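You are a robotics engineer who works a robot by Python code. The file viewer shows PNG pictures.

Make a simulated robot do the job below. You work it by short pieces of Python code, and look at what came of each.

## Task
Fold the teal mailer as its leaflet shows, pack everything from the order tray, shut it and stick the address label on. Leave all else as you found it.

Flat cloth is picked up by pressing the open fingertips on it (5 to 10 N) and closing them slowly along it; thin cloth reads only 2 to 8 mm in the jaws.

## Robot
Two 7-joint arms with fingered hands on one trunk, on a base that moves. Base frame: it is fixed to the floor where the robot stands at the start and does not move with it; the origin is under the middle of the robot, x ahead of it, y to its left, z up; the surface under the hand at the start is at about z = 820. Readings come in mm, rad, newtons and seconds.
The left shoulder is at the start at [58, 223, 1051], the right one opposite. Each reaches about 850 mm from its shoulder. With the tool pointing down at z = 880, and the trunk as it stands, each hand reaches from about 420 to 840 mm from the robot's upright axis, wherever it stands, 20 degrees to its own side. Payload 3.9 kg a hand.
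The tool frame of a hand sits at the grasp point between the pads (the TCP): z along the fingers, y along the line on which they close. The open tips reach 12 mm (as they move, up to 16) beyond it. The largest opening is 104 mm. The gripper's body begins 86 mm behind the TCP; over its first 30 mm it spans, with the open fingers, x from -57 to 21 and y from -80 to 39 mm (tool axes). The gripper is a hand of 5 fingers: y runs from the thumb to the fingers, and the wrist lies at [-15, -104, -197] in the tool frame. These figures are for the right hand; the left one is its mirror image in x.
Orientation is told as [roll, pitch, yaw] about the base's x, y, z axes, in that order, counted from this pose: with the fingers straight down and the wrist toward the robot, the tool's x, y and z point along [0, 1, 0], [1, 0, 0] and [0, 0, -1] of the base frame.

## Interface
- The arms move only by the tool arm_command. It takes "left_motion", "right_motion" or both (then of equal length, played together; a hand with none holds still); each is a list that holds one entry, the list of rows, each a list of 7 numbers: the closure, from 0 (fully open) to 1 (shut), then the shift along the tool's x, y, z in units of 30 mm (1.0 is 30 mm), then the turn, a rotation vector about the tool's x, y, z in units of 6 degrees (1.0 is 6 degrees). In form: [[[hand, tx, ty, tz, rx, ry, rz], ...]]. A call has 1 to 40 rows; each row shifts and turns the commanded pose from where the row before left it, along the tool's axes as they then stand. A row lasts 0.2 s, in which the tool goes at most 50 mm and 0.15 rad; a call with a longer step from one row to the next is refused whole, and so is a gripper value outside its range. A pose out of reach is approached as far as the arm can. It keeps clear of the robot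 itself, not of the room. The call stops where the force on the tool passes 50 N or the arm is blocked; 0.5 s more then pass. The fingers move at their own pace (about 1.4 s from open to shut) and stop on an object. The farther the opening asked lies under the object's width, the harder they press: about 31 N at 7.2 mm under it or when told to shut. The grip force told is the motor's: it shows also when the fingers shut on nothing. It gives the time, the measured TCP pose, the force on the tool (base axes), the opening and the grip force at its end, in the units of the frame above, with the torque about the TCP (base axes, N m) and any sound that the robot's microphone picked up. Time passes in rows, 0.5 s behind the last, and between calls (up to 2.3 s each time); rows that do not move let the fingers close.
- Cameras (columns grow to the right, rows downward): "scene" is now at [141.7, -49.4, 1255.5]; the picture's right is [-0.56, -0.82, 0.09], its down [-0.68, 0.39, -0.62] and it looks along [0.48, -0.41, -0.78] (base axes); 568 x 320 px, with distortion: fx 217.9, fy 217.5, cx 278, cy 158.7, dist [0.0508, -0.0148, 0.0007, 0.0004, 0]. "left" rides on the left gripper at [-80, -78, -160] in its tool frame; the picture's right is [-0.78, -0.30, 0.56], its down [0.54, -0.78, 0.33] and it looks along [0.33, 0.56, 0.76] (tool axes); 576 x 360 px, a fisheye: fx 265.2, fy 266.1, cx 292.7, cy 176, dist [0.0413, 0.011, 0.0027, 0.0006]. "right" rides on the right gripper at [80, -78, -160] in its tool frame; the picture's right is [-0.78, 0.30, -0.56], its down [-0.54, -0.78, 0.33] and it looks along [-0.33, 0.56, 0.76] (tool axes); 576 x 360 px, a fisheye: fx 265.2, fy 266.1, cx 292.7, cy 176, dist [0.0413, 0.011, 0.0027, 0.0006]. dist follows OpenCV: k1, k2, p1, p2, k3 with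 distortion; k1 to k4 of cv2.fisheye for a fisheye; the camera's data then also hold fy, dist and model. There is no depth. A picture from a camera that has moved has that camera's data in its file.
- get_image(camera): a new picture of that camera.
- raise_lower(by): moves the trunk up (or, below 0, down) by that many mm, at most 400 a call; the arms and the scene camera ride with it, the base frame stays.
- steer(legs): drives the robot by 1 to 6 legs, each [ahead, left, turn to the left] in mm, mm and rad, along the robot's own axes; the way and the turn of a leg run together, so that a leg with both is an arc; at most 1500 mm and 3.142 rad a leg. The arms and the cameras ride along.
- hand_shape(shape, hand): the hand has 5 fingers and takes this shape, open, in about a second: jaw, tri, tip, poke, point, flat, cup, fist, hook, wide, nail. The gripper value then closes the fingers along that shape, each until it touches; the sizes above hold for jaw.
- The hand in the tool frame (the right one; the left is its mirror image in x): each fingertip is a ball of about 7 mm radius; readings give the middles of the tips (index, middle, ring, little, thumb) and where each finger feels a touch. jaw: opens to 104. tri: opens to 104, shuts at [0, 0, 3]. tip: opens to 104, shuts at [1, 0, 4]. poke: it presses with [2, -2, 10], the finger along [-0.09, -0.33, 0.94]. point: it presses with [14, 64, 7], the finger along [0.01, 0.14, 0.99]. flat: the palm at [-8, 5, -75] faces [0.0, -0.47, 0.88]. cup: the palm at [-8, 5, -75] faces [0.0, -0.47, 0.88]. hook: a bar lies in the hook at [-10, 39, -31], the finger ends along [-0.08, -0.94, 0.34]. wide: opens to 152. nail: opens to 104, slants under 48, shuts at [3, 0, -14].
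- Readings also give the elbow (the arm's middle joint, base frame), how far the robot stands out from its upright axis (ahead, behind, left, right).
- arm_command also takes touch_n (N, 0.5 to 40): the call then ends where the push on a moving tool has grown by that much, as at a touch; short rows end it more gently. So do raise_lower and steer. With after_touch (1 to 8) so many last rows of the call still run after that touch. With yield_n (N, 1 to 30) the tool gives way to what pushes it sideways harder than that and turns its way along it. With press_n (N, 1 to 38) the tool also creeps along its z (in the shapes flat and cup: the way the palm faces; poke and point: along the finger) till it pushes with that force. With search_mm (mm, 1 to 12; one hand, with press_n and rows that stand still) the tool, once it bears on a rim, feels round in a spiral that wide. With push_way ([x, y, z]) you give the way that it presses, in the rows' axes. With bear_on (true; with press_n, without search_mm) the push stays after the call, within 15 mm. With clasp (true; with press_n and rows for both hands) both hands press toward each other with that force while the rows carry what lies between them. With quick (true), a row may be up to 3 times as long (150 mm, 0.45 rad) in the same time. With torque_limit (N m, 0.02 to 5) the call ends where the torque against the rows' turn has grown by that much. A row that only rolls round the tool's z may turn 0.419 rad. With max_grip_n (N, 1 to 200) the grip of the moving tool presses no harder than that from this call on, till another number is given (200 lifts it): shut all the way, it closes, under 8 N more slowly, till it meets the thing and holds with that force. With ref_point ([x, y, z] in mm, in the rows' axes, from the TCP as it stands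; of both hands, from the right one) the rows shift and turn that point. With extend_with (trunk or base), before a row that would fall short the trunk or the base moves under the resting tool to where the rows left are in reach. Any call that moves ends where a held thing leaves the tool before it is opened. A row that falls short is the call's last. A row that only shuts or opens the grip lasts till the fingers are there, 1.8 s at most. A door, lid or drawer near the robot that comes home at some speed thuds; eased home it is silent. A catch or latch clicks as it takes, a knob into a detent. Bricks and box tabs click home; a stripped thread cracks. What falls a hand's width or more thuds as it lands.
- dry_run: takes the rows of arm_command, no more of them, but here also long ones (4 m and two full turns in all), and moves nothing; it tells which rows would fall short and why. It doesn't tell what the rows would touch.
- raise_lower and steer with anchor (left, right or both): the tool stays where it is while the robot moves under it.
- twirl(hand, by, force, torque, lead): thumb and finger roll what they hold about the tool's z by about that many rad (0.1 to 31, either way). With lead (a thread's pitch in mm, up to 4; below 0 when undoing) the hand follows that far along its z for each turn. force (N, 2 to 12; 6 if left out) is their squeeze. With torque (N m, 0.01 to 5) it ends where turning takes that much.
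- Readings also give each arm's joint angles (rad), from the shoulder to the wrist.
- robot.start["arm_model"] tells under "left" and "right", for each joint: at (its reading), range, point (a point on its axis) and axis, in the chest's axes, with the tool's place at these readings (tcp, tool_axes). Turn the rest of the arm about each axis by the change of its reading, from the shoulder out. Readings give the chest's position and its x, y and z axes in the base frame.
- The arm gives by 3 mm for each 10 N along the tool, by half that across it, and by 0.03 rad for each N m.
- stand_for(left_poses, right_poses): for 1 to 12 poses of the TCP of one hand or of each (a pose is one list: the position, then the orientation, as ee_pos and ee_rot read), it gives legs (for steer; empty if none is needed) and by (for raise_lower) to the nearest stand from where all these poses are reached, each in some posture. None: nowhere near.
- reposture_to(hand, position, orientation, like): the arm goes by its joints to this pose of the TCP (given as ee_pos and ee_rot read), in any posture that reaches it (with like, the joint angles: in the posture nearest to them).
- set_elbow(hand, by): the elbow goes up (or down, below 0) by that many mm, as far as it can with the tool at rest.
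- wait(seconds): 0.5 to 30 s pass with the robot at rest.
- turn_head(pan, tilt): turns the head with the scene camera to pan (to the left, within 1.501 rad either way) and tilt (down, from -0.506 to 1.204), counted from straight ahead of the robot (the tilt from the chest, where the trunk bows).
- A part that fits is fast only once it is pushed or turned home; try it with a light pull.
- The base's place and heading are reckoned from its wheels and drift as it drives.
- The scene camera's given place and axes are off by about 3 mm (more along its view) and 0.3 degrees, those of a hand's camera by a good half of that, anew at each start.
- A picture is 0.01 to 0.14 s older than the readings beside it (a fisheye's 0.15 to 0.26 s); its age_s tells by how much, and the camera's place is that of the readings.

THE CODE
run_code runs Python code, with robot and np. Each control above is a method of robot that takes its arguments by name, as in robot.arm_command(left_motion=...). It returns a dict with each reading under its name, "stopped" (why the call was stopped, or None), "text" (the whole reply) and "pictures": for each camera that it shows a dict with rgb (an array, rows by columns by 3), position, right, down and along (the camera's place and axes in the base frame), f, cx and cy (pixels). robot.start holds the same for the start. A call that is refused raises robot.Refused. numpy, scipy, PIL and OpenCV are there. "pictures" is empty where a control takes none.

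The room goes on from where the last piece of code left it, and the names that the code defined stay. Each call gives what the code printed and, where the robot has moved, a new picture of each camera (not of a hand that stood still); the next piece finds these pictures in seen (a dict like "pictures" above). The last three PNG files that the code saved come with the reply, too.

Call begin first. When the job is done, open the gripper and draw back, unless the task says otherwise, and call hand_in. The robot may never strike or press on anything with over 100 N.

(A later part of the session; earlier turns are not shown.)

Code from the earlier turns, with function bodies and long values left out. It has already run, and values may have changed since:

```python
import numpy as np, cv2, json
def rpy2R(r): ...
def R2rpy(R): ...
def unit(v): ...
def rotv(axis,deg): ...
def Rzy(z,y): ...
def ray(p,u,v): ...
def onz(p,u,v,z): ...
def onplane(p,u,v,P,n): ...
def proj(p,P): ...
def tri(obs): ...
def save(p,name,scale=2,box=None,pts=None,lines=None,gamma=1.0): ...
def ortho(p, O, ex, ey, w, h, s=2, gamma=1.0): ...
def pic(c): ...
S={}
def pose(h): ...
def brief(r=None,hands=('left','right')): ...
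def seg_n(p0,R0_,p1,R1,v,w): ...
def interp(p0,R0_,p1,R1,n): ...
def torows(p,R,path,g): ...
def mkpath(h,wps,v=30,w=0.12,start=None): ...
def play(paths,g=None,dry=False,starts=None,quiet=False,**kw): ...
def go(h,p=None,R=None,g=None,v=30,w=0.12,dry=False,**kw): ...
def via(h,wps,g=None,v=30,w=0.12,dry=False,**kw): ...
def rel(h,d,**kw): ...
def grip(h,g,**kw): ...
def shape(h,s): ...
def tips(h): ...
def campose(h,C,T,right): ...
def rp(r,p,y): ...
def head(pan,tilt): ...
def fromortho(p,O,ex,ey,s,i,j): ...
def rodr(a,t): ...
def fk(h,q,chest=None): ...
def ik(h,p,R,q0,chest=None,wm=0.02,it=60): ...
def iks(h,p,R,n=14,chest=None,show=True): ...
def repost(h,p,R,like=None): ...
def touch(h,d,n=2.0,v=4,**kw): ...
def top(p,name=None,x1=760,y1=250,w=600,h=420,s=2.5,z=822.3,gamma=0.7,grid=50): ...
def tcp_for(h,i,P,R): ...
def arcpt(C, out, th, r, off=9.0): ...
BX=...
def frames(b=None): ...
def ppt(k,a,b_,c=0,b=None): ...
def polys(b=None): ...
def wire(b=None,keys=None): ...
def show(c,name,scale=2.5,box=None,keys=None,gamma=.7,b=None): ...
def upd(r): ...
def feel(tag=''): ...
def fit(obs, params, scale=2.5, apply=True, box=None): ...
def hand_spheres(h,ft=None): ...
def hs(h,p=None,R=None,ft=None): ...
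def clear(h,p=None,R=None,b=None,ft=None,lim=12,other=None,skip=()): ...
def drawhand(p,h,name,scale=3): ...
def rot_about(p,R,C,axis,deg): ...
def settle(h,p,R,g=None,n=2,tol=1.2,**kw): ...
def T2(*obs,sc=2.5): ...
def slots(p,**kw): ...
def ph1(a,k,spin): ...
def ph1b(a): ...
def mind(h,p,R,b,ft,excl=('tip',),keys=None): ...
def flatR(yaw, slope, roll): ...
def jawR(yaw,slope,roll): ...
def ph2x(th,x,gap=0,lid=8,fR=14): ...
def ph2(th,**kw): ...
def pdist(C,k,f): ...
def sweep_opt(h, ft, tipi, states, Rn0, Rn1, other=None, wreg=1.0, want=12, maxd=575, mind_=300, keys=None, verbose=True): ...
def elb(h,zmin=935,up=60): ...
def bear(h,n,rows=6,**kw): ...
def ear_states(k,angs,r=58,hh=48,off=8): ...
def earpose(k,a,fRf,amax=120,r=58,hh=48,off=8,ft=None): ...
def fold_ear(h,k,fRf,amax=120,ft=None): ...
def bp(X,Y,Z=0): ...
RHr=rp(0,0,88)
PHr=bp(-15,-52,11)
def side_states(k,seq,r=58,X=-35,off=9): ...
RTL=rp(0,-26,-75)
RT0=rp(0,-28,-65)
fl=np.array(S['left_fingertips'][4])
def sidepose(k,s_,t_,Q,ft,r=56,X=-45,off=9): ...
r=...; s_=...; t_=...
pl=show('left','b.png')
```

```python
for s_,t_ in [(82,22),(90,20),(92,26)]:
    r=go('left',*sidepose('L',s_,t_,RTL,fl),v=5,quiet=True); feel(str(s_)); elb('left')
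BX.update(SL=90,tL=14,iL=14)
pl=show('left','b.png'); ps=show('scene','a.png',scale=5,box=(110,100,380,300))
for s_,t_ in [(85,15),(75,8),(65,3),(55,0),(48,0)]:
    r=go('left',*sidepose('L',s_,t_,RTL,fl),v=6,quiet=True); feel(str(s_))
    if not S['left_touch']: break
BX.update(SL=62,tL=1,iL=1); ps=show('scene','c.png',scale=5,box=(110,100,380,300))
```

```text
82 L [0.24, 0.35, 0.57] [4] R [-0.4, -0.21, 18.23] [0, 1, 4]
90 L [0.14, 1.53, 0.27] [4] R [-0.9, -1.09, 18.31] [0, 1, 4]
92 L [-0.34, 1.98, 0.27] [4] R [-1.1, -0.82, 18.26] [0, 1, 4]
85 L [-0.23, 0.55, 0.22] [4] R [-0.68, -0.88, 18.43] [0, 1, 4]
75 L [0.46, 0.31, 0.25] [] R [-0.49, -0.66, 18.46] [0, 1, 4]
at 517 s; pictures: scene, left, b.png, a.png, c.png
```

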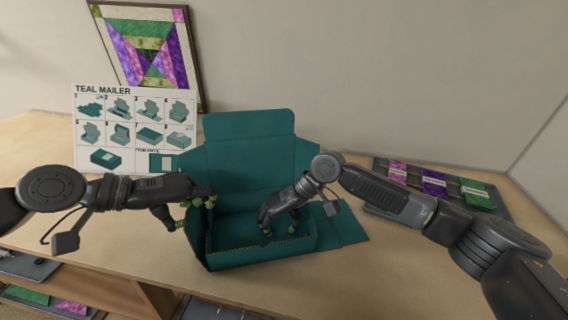

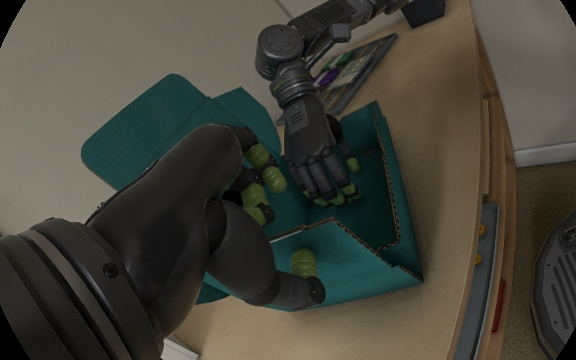

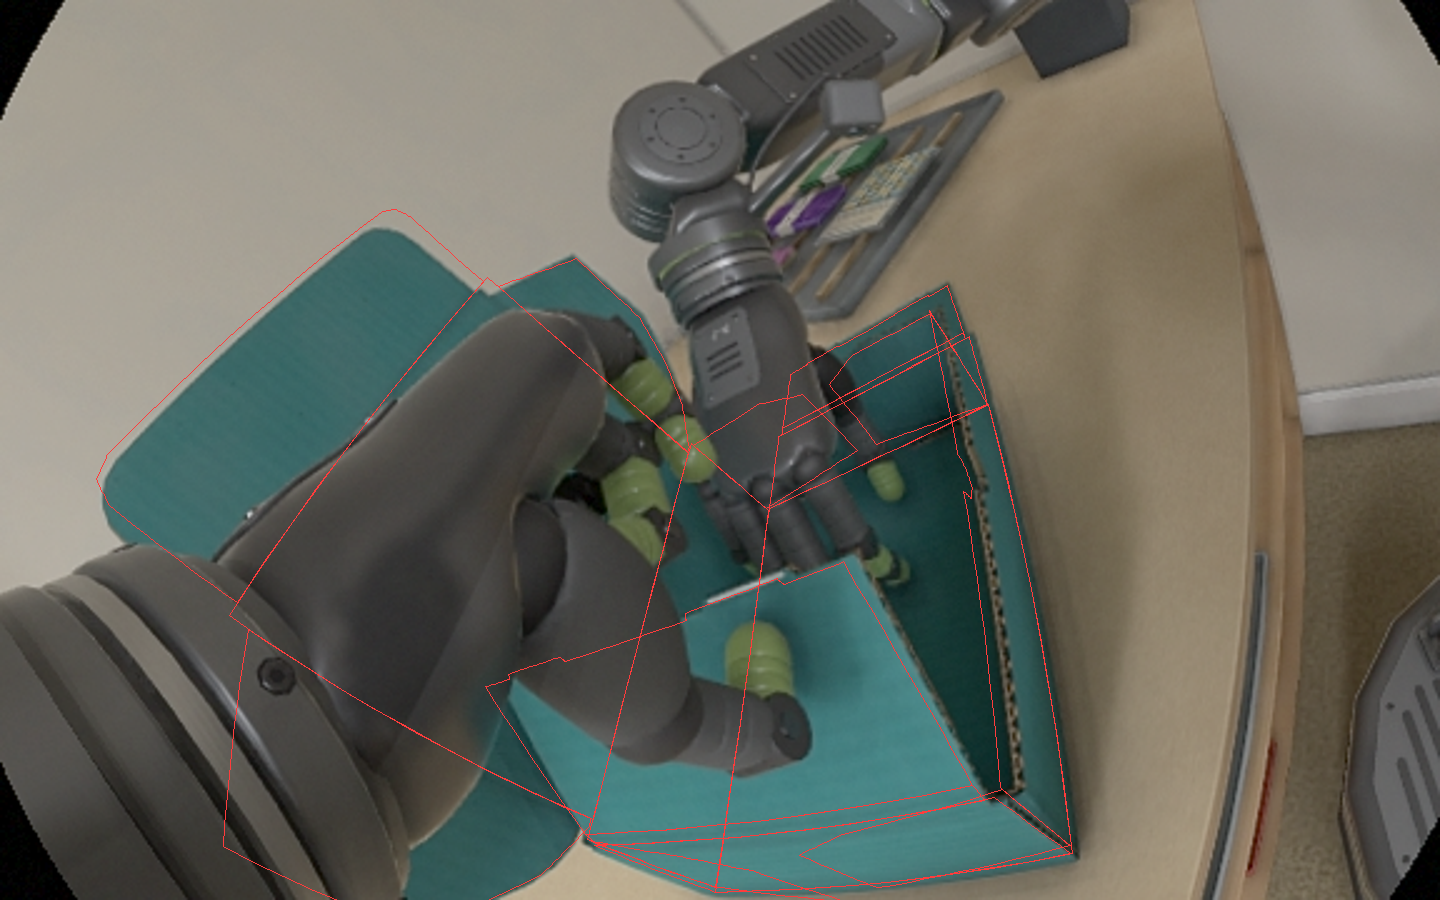

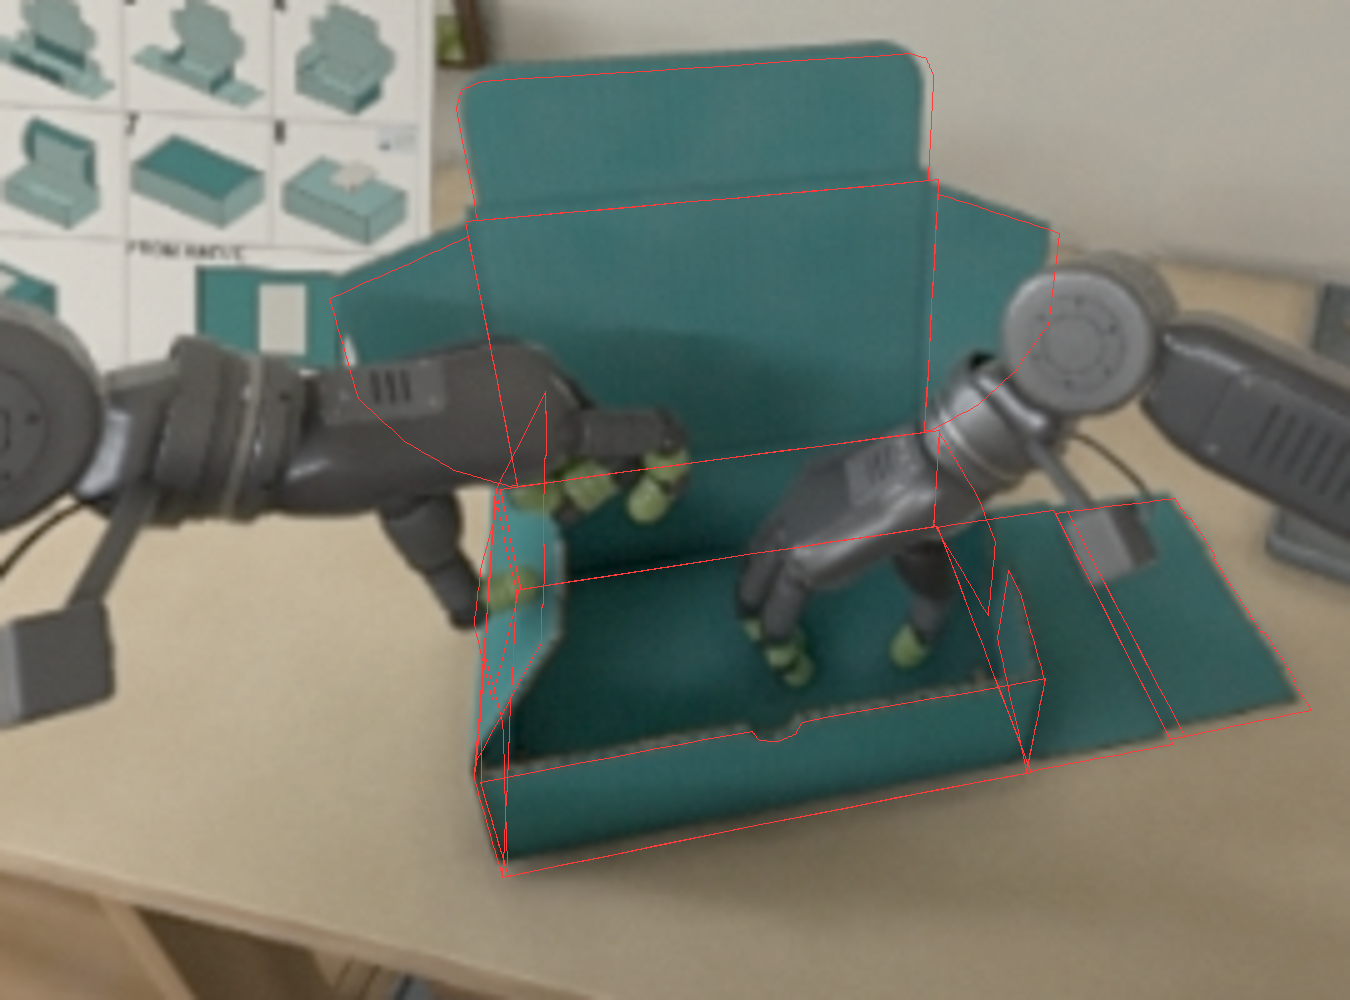

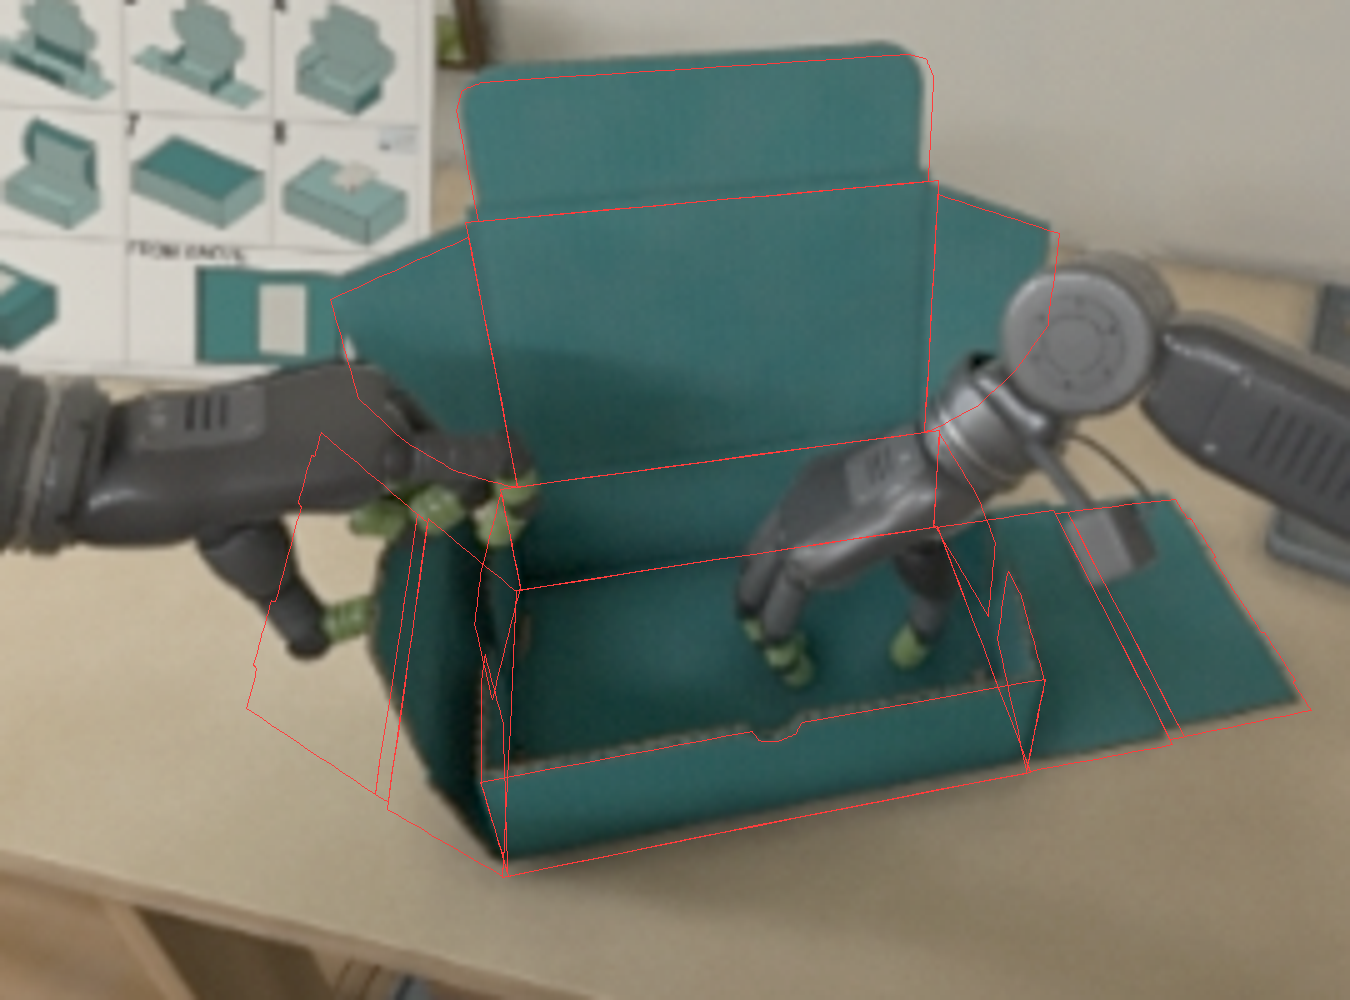

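```python
BX.update(SL=77,tL=4,iL=4,F=87,B=85,x=555)
rel('left',[-10,35,45],v=10,quiet=True); rel('left',[-20,10,40],v=15,quiet=True); shape('left','jaw')
rel('right',[0,0,30],v=8,quiet=True)
via('right',[(PHr+[0,0,100],RHr),([540,-300,950],rp(0,-10,75))],v=20,quiet=True)
shape('right','nail'); grip('right',0.56,quiet=True)
RTR=rp(0,-26,80); frr=np.array(S['right_fingertips'][4])
go('right',np.array([525,-385,900.])-RTR@frr,RTR,v=20,quiet=True); print(S['right_elbow'],S['right_joint angles'])
Pw=ppt('F',58,-42); Rw=rp(0,0,BX['yaw'])
via('left',[([455,60,1010],rp(0,0,-30)),(Pw+[0,0,90],Rw),(Pw+[0,0,50],Rw)],g=0.5,v=25)
pr=show('right','a.png'); pl=show('left','b.png')
```

```text
[215.6, -543.3, 1015.9] [0.998, 1.154, -0.787, 1.37, 2.353, -1.368, -1.37]
  | left joints allow a turn about the tool's z of: [4.189, -1.571]
left [470.7, -100.8, 929.6] rpy [-0.1, 0.3, 3.3] F [-0.8, 0.1, -0.5] w 51.4 g 0.0
at 535 s; pictures: scene, right, left, a.png, b.png
```

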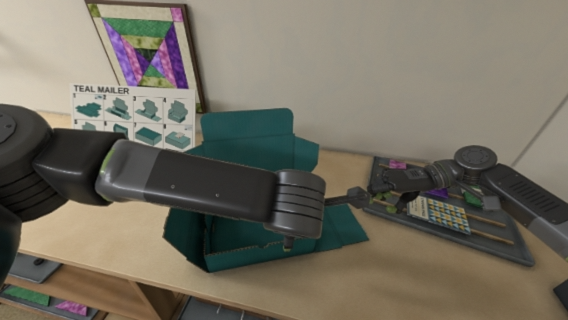

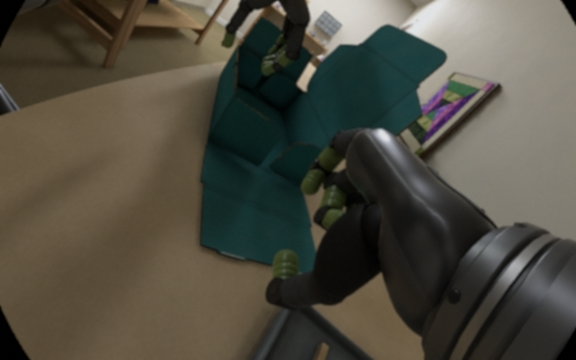

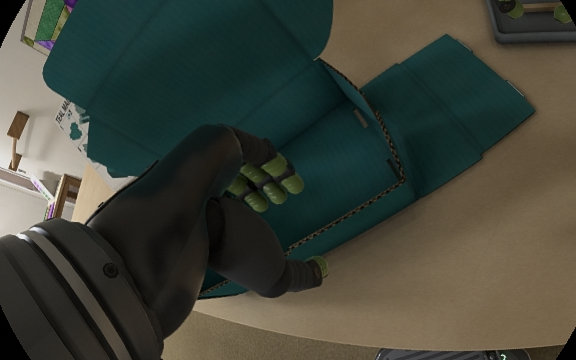

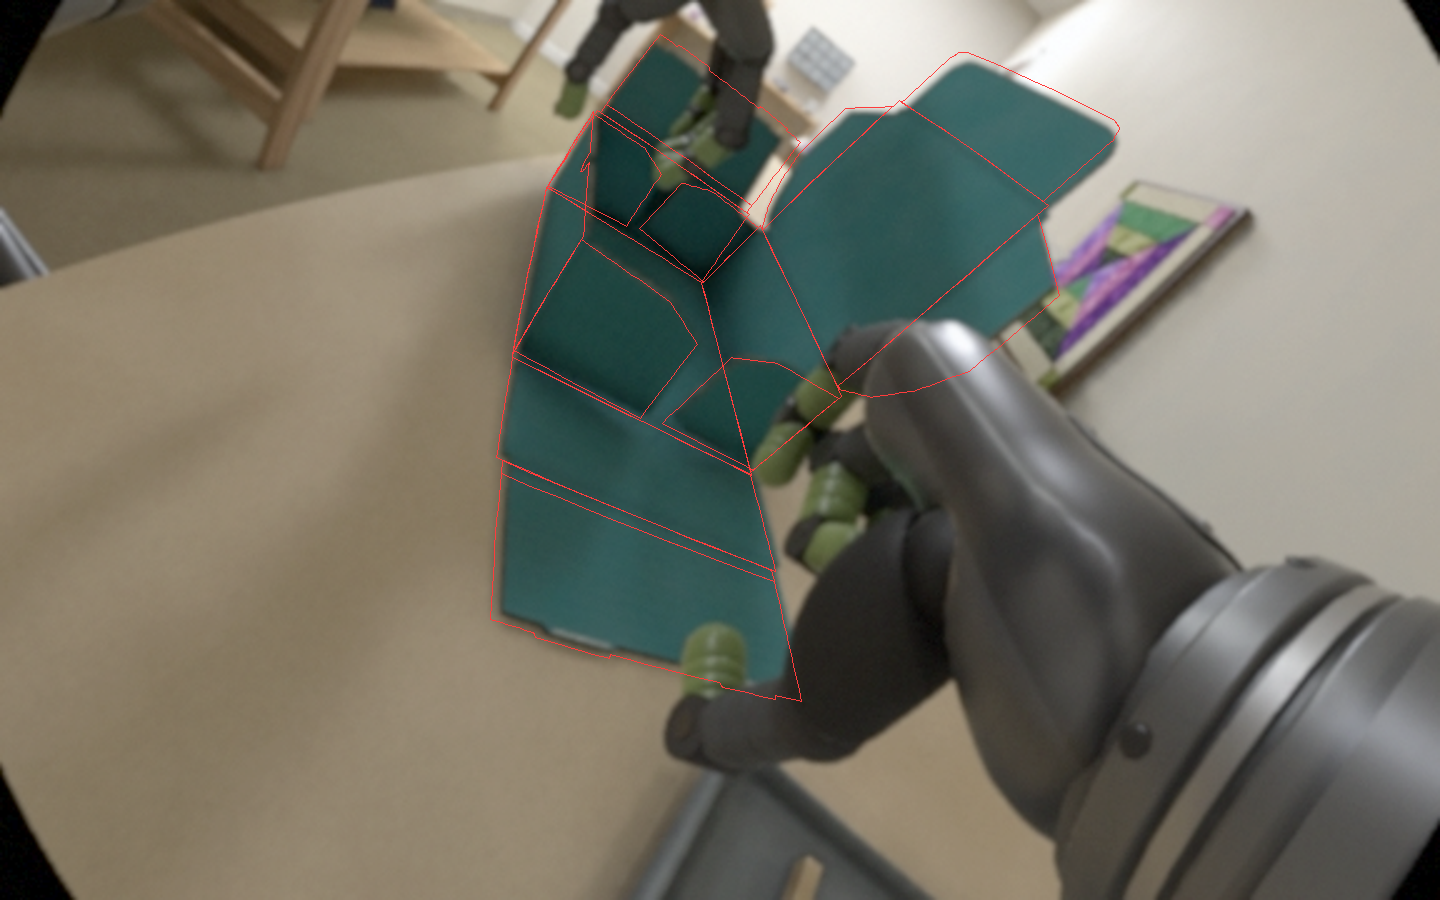

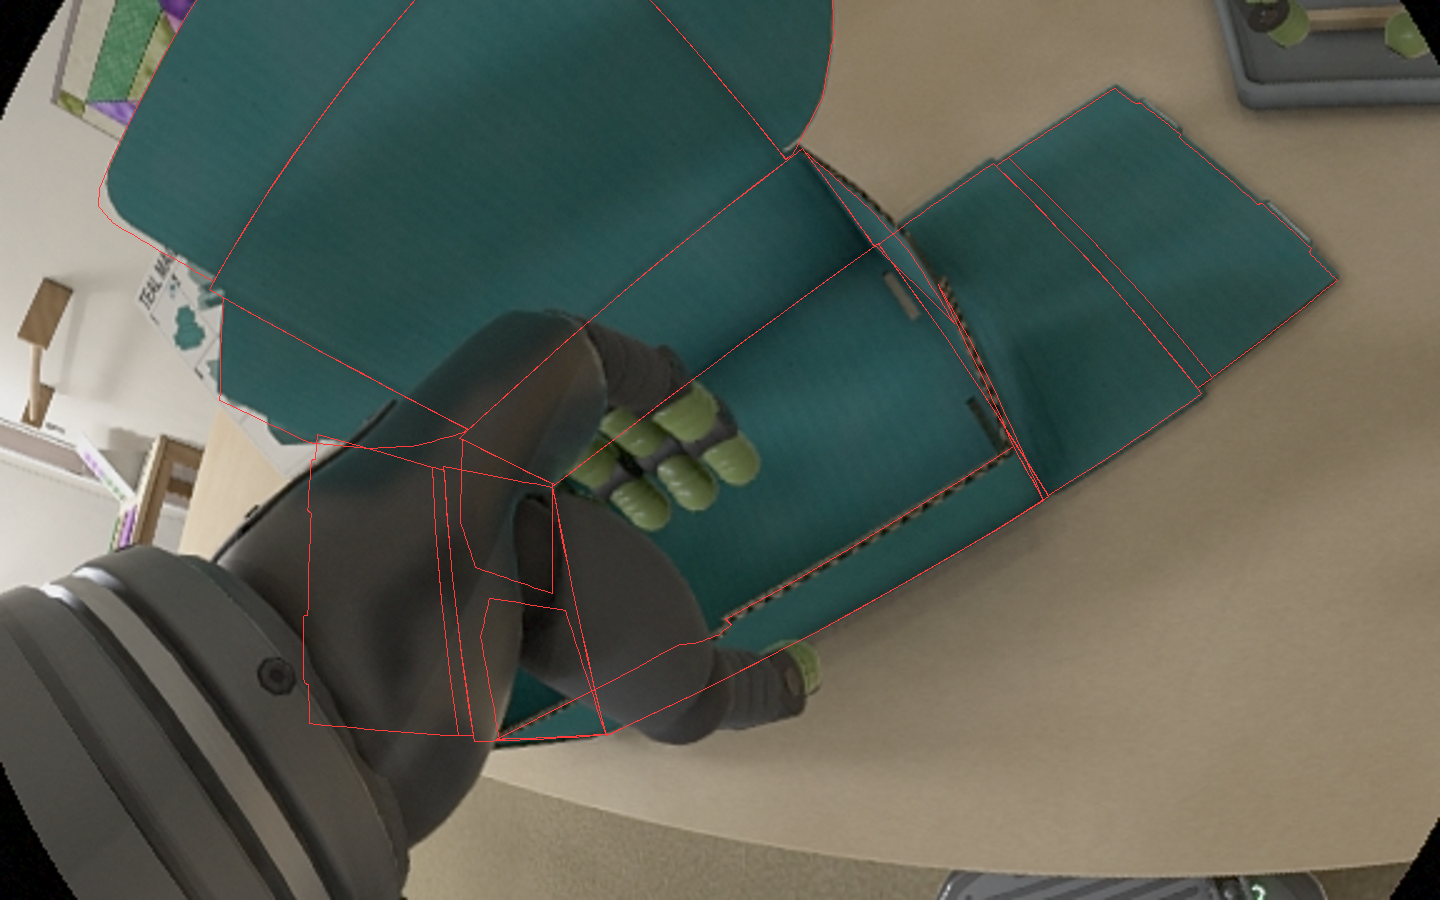

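```python
settle('left',Pw,Rw,v=10); grip('left',1.0,max_grip_n=12,quiet=True); feel()
p1,R1=pose('left'); o,u,w,n=frames()['B']; Cb=o-[0,0,1]; axb=frames()['floor'][2]
go('right',np.array([535,-395,900.])-RTR@frr,RTR,v=10,quiet=True)
via('left',[rot_about(p1,R1,Cb,axb,a) for a in (5,10,15,20)],v=6,w=0.03); feel()
BXs=dict(BX); Q=rotv(axb,20); c=Cb+Q@(bp(0,0)-Cb); BX.update(x=c[0],y=c[1],z=c[2],pitch=20,SR=-2)
pr=show('right','a.png'); pl=show('left','b.png')
```

```text
L [0.43, -0.51, -0.22] [0, 1, 2, 4] R [0.37, -0.15, -0.2] []
  | left_touch: [[-5.9, -0.2, 5.1], [10.7, -2.2, 4.3], [27.1, -3.0, 1.6], -, [0.0, -3.9, 1.1]]
  | left joints allow a turn about the tool's z of: [2.618, -1.222]
left [501.6, -100.9, 932.9] rpy [0.1, 20.2, 3.8] F [0.5, 0.5, 0.1] w 0.0 g 12.5
 L [0.12, 0.26, -0.35] [0, 1, 2, 4] R [-0.18, -0.27, -0.13] []
at 544 s; pictures: scene, right, left, a.png, b.png
```

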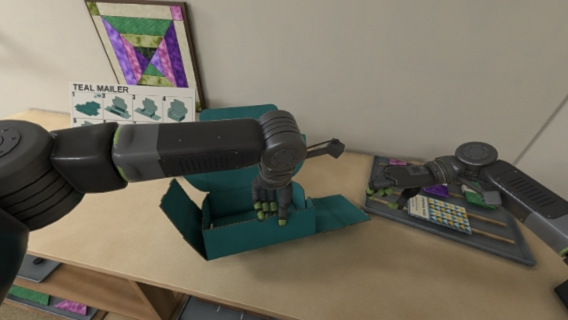

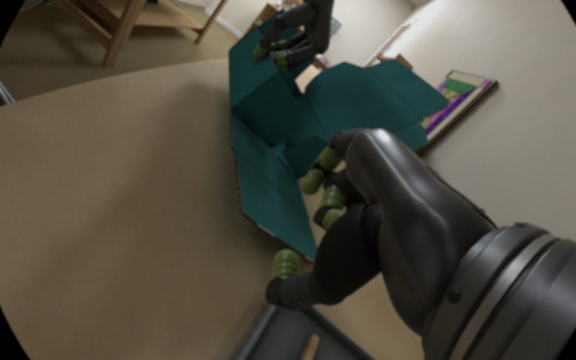

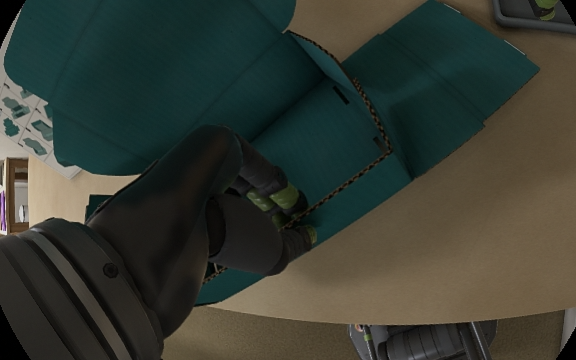

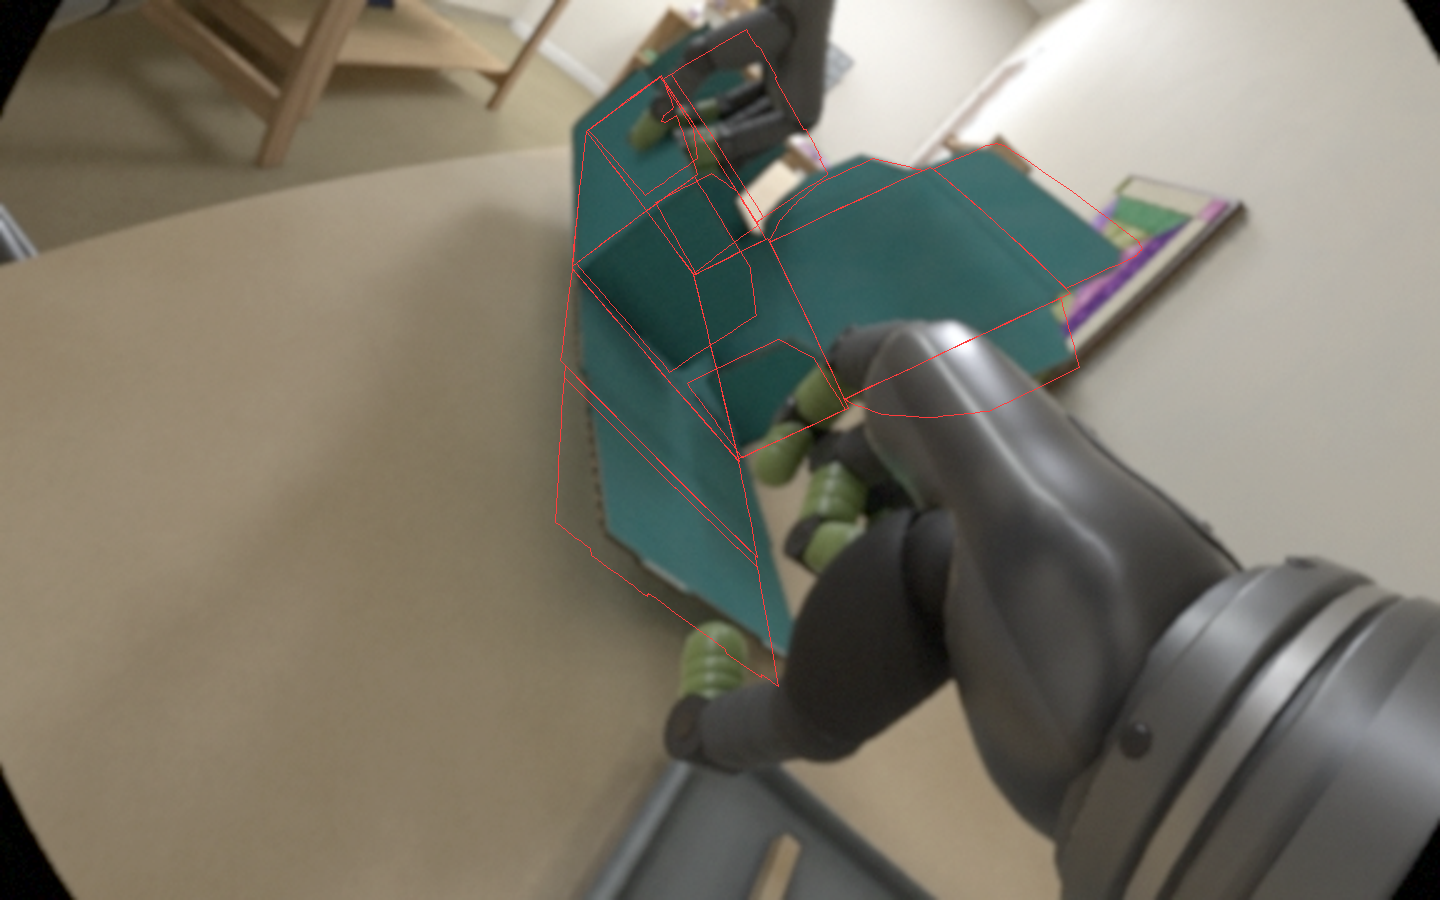

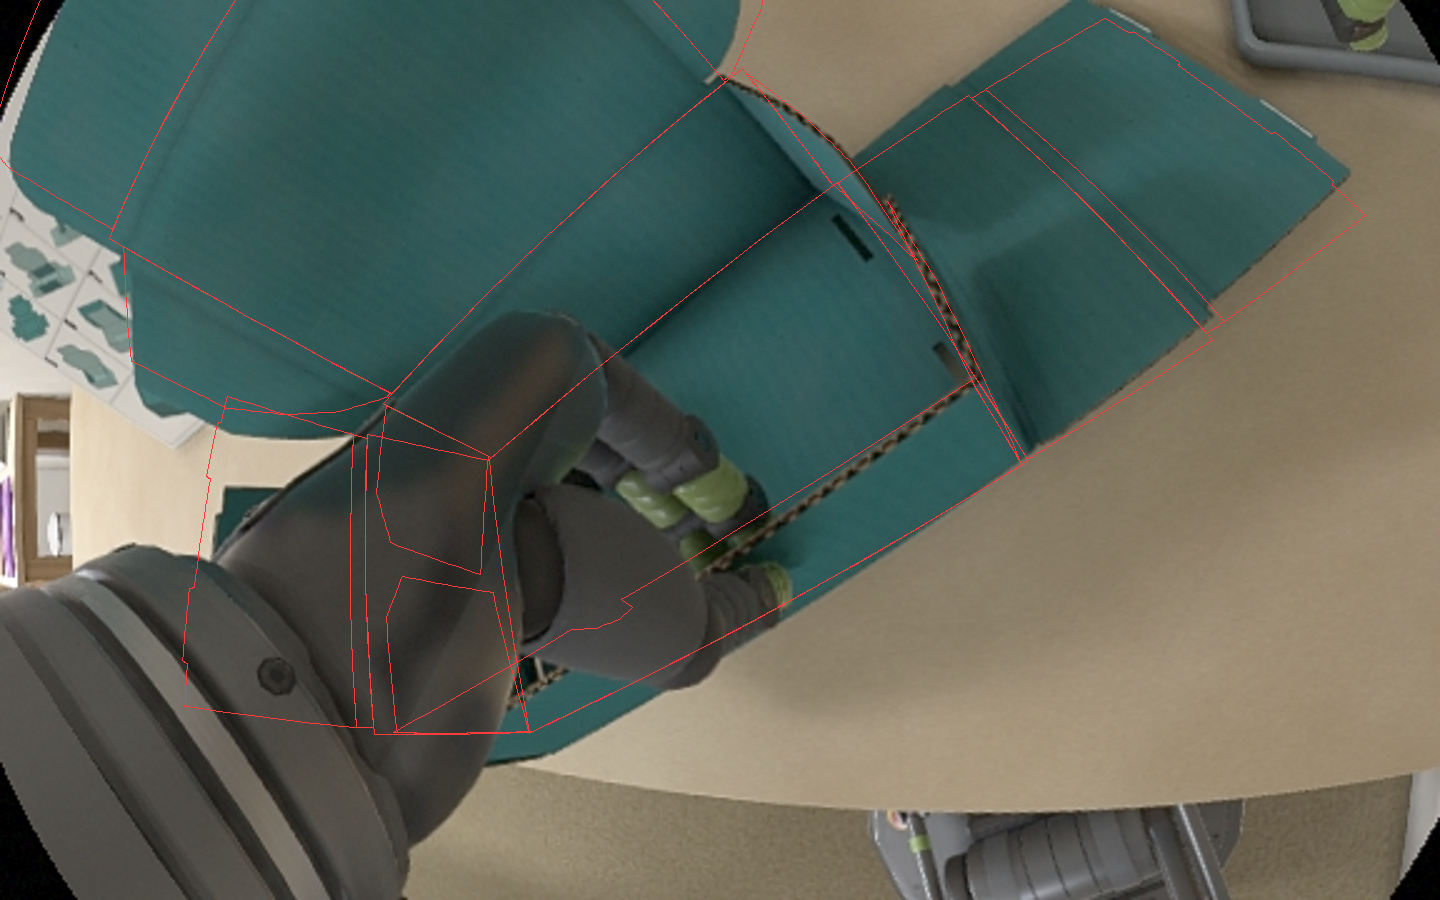

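```python
fit([(pl,'iR',(72,-77),[(1350,174)]),(pr,'iR',(72,-77),[(607,530)]),(pr,'iR',(72,77),[(790,660)]),(pl,'SR',(76,82),[(946,86)]),(pl,'SR',(76,-82),[(1212,320)]),(pl,'floor',(-82.5,-125),[(1032,452)]),(pr,'floor',(-82.5,-125),[(575,268)]),(pr,'floor',(-82.5,125),[(573,130)]),(pl,'floor',(-82.5,125),[(553,754)])]+slots(pl,RB=[(837,218),(868,259)]),['x','y','z','yaw','pitch','roll','SR'])
T=ppt('iR',56,-45,-15); print(T,ppt('iR',72,-45))
din=-frames()['iR'][1]; din[2]=0; din=unit(din)
RTR=rp(0,-28,84)
for s in (60,40,20,0): print(s,clear('right',T-din*s-RTR@frr,RTR,other=hs('left')))
```

```text
{'x': 553.6, 'y': -52.5, 'z': 848.7, 'yaw': 6.9, 'pitch': 20.3, 'roll': -1.3, 'SR': -1.6} res px [1.5, 0.7, -1.9, -0.6, 4.8, 5.1, 0.3, 1.8, -1.8, -1.9, -1.6, 0.4, 1.3, 0.3, -1.6, -1.6, -0.3, 0.9, -1.2, 0.3, 0.8, 1.7]
[ 539.16096287 -322.07132247  852.33392368] [ 546.23542143 -337.41328146  866.31878443]
60 iR:tip0 8
40 iR:tip0 8
20 iR:tip4 6,tip0 8
0 SR:tip0 11 | tR:tip0 8 | iR:thumb 6,tip4 6,tip0 8
at 544 s; pictures: none, as the robot has not moved
```

```python
go('right',T-din*60+[0,0,10]-RTR@frr,RTR,v=10,quiet=True); settle('right',T-din*40-RTR@frr,RTR,v=6,touch_n=2.5)
r=go('right',T+din*2-RTR@frr,RTR,v=4,touch_n=2.5,quiet=True); print(r['stopped']); feel(); print(tips('right')[[0,4]].round(1))
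save(pic('right'),'a.png',4,box=(150,100,450,360),gamma=.7)
if not r['stopped']:
    pa=mkpath('left',[rot_about(p1,R1,Cb,axb,a) for a in (15,10,5)]+[(p1+[0,0,1],R1)],v=5,w=0.03); n=len(pa)
    T0=T+din*2; T1=T0+[-4,2,-8]
    pb=[(q-Q@frr,Q) for q,Q in interp(T0,RTR,T1,RTR,n)]
    play({'left':pa,'right':pb},quiet=True); feel(); print(S['right_touch'])
    if S['right_touch']:
        grip('left',0.5,quiet=True); rel('left',[0,0,55],v=10,quiet=True); feel()
BX.update(z=821.5,pitch=0,roll=0,x=555,y=-53,SR=8,tR=3,iR=3)
pr=show('right','b.png'); pl=show('left','c.png')
```

```text
None
 L [-0.41, 2.19, -0.26] [0, 1, 2, 4] R [-0.14, -2.1, 0.06] [4]
[[ 543.8 -266.8  880.6]
 [ 539.  -321.1  851.4]]
 L [-0.9, 0.37, 2.47] [0, 1, 2, 4] R [0.26, -0.2, -0.94] [4]
[None, None, None, None, [2.0, -26.4, -20.1]]
 L [0.22, -0.25, 0.44] [] R [-0.19, 0.2, 0.06] []
at 558 s; pictures: scene, right, left, a.png, b.png, c.png
```

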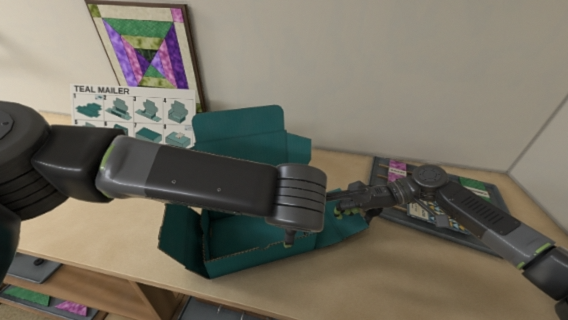

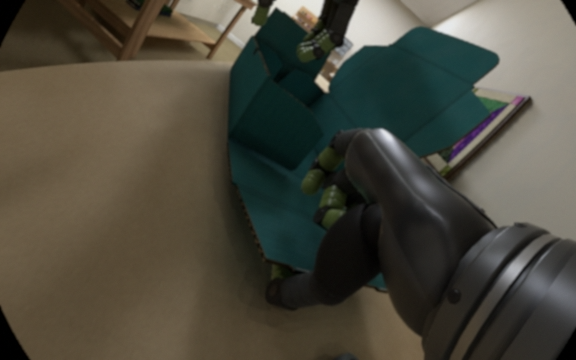

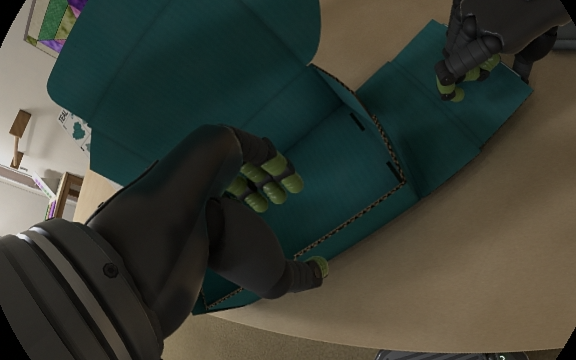

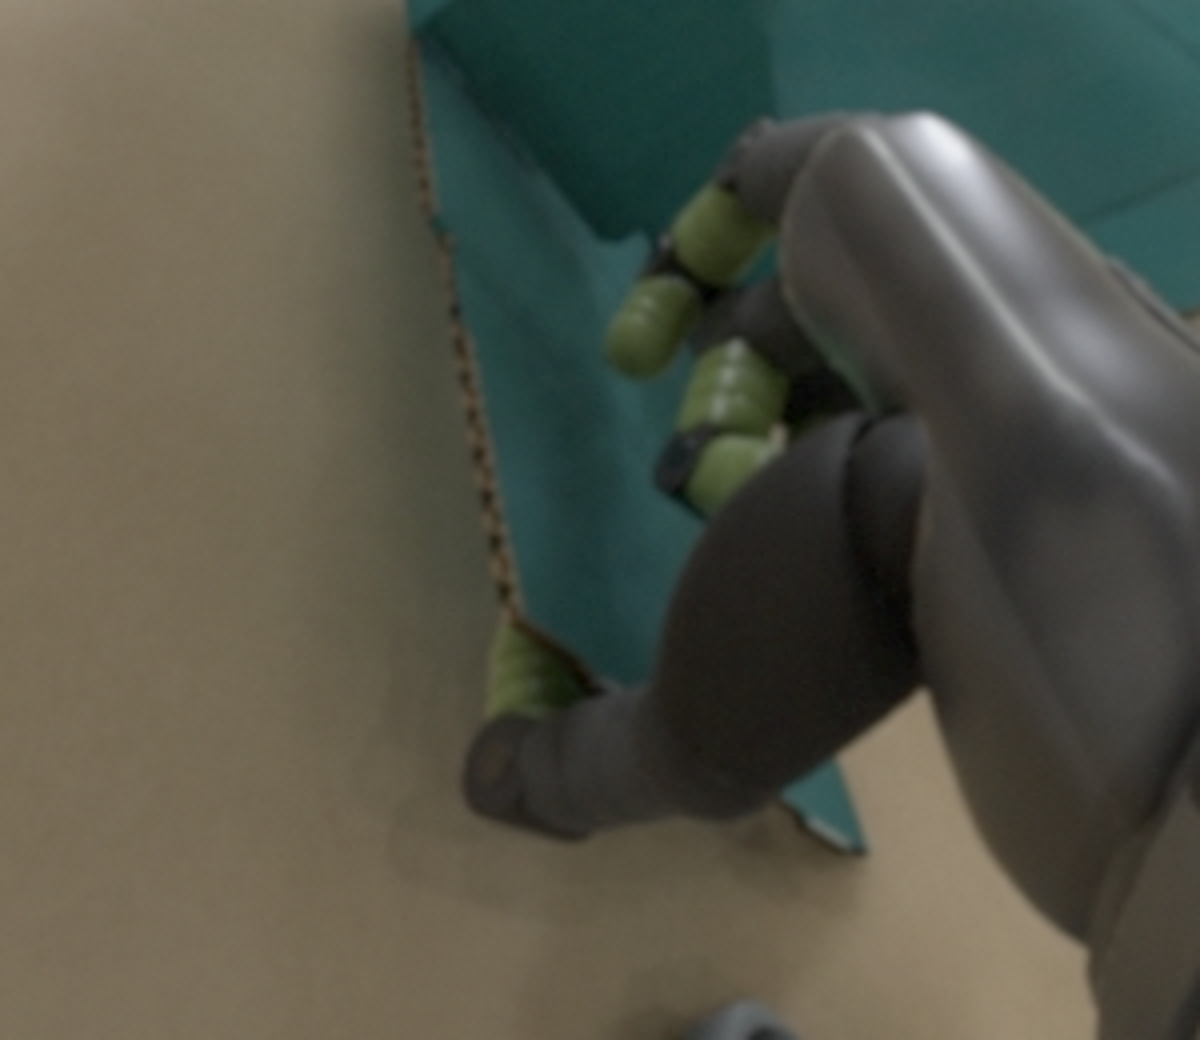

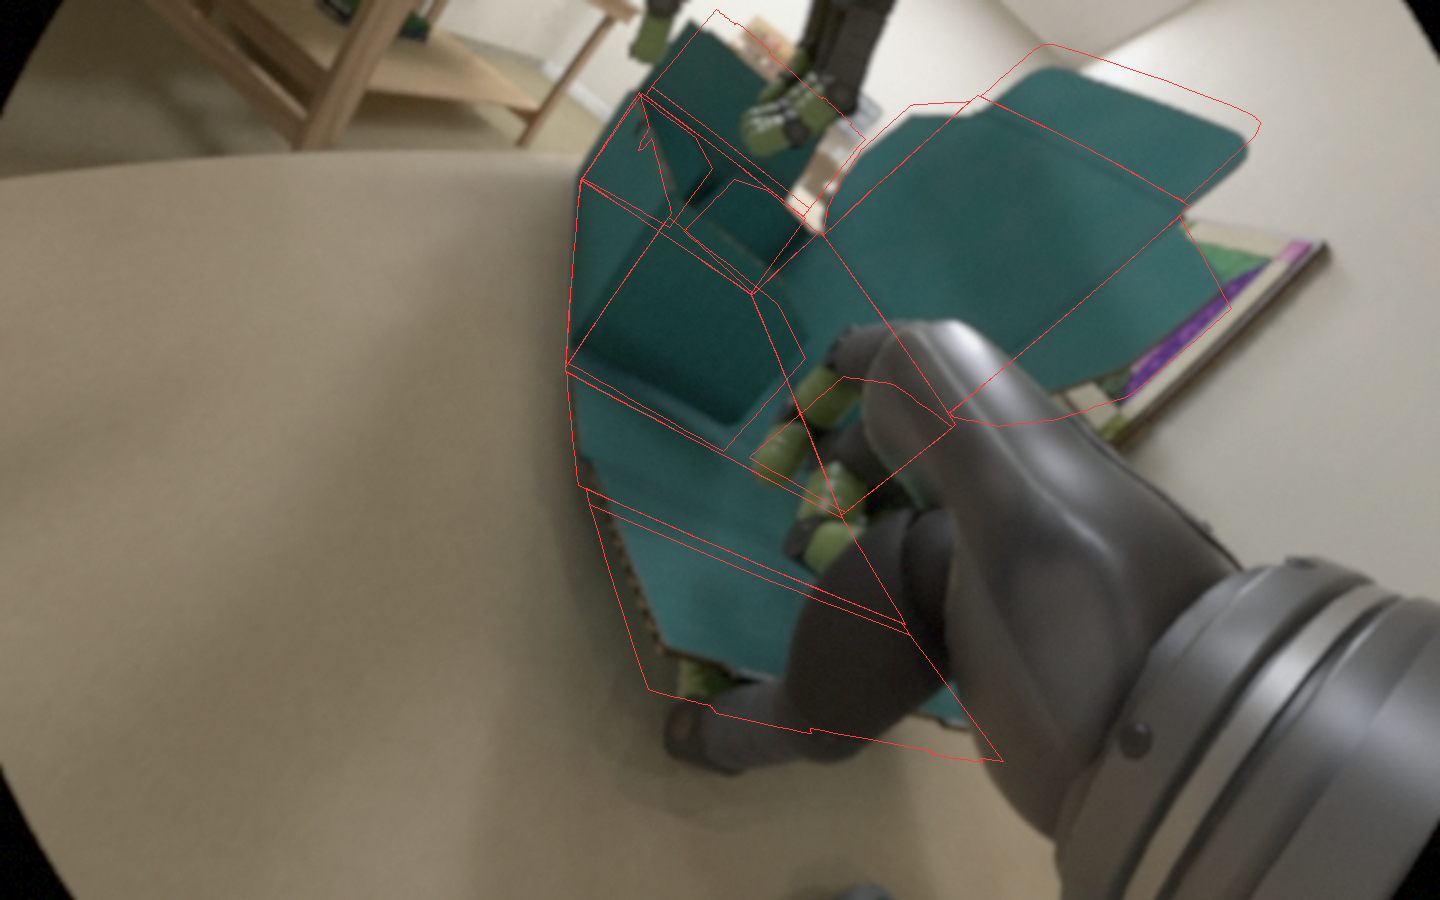

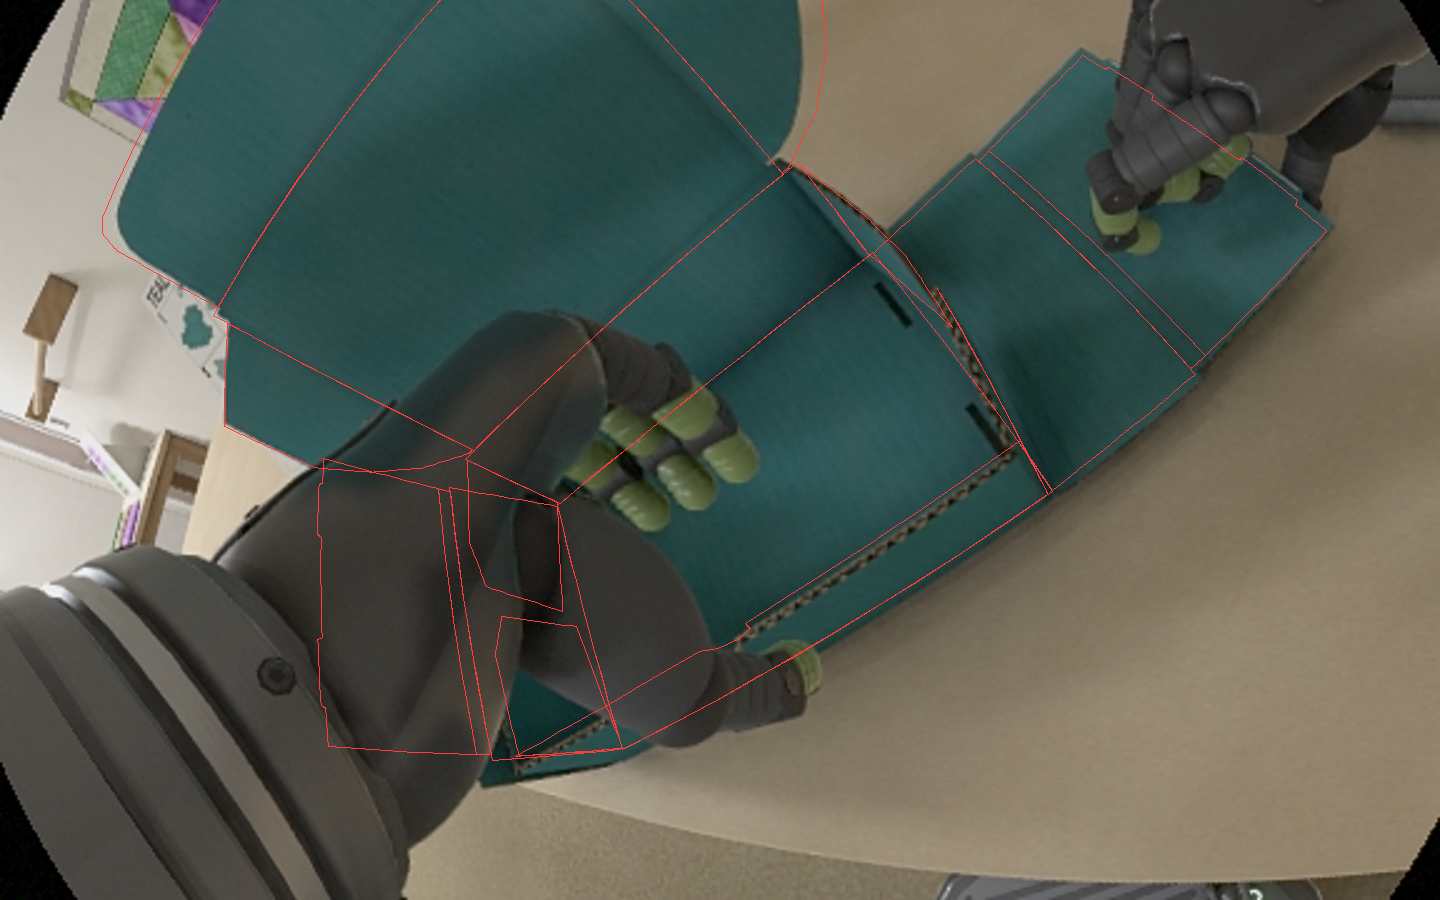

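```python
BX.update(x=553,y=-51,yaw=7,F=86,B=85,SL=75)
for yaw,Y in ((-83,30),(-70,30),(-83,20),(-60,35)):
    print(yaw,Y,clear('left',bp(-18,Y,11),rp(0,0,yaw),lim=25,skip=['floor']))
RHl=rp(0,0,-76); PHl=bp(-18,24,11)
pc,Rc=pose('left')
wps=[(pc+[10,20,25],None),(PHl+[-10,-10,110],RHl),(PHl+[0,0,15],RHl)]
for q,Qq in mkpath('left',wps): 
    c=clear('left',q,Qq,lim=15,other=hs('right'),skip=['floor'])
    if c: print(q.round(),c)
```

```text
-83 30 iL:wrist 13 | table:tip4 0
-70 30 iL:wrist 11 | table:tip4 0
-83 20 iL:wrist 18 | table:tip4 0
-60 35 iL:wrist 11 | table:tip4 0
at 558 s; pictures: none, as the robot has not moved
```

```python
via('left',wps[:2],v=20,quiet=True); go('left',*wps[2],v=6,quiet=True)
touch('left',[0,0,-24],n=5,v=3,quiet=True); bear('left',18); print(S['right_touch'],S['left_elbow'])
pr=show('right','b.png'); pl=show('left','c.png')
```

```text
| left_mean force: [-1.52, 1.07, 15.61]
  | left_still pressing with: 18
  | left_touch: [[-10.0, 33.5, 11.1], [7.4, 31.9, 12.2], -, -, [-3.9, -37.4, 11.8]]
  | right_mean force: [0.15, -0.34, -0.61]
  | right_touch: [-, -, -, -, [0.7, -25.5, -19.8]]
  | left joints allow a turn about the tool's z of: [2.618, -3.142]
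left [532.0, -28.5, 836.3] rpy [0.2, 0.2, -76.1] F [-2.5, 1.7, 18.9] w 52.7 g 0.1
[None, None, None, None, [0.7, -25.5, -19.8]] [385.2, 343.6, 1070.4]
at 570 s; pictures: scene, left, b.png, c.png
```

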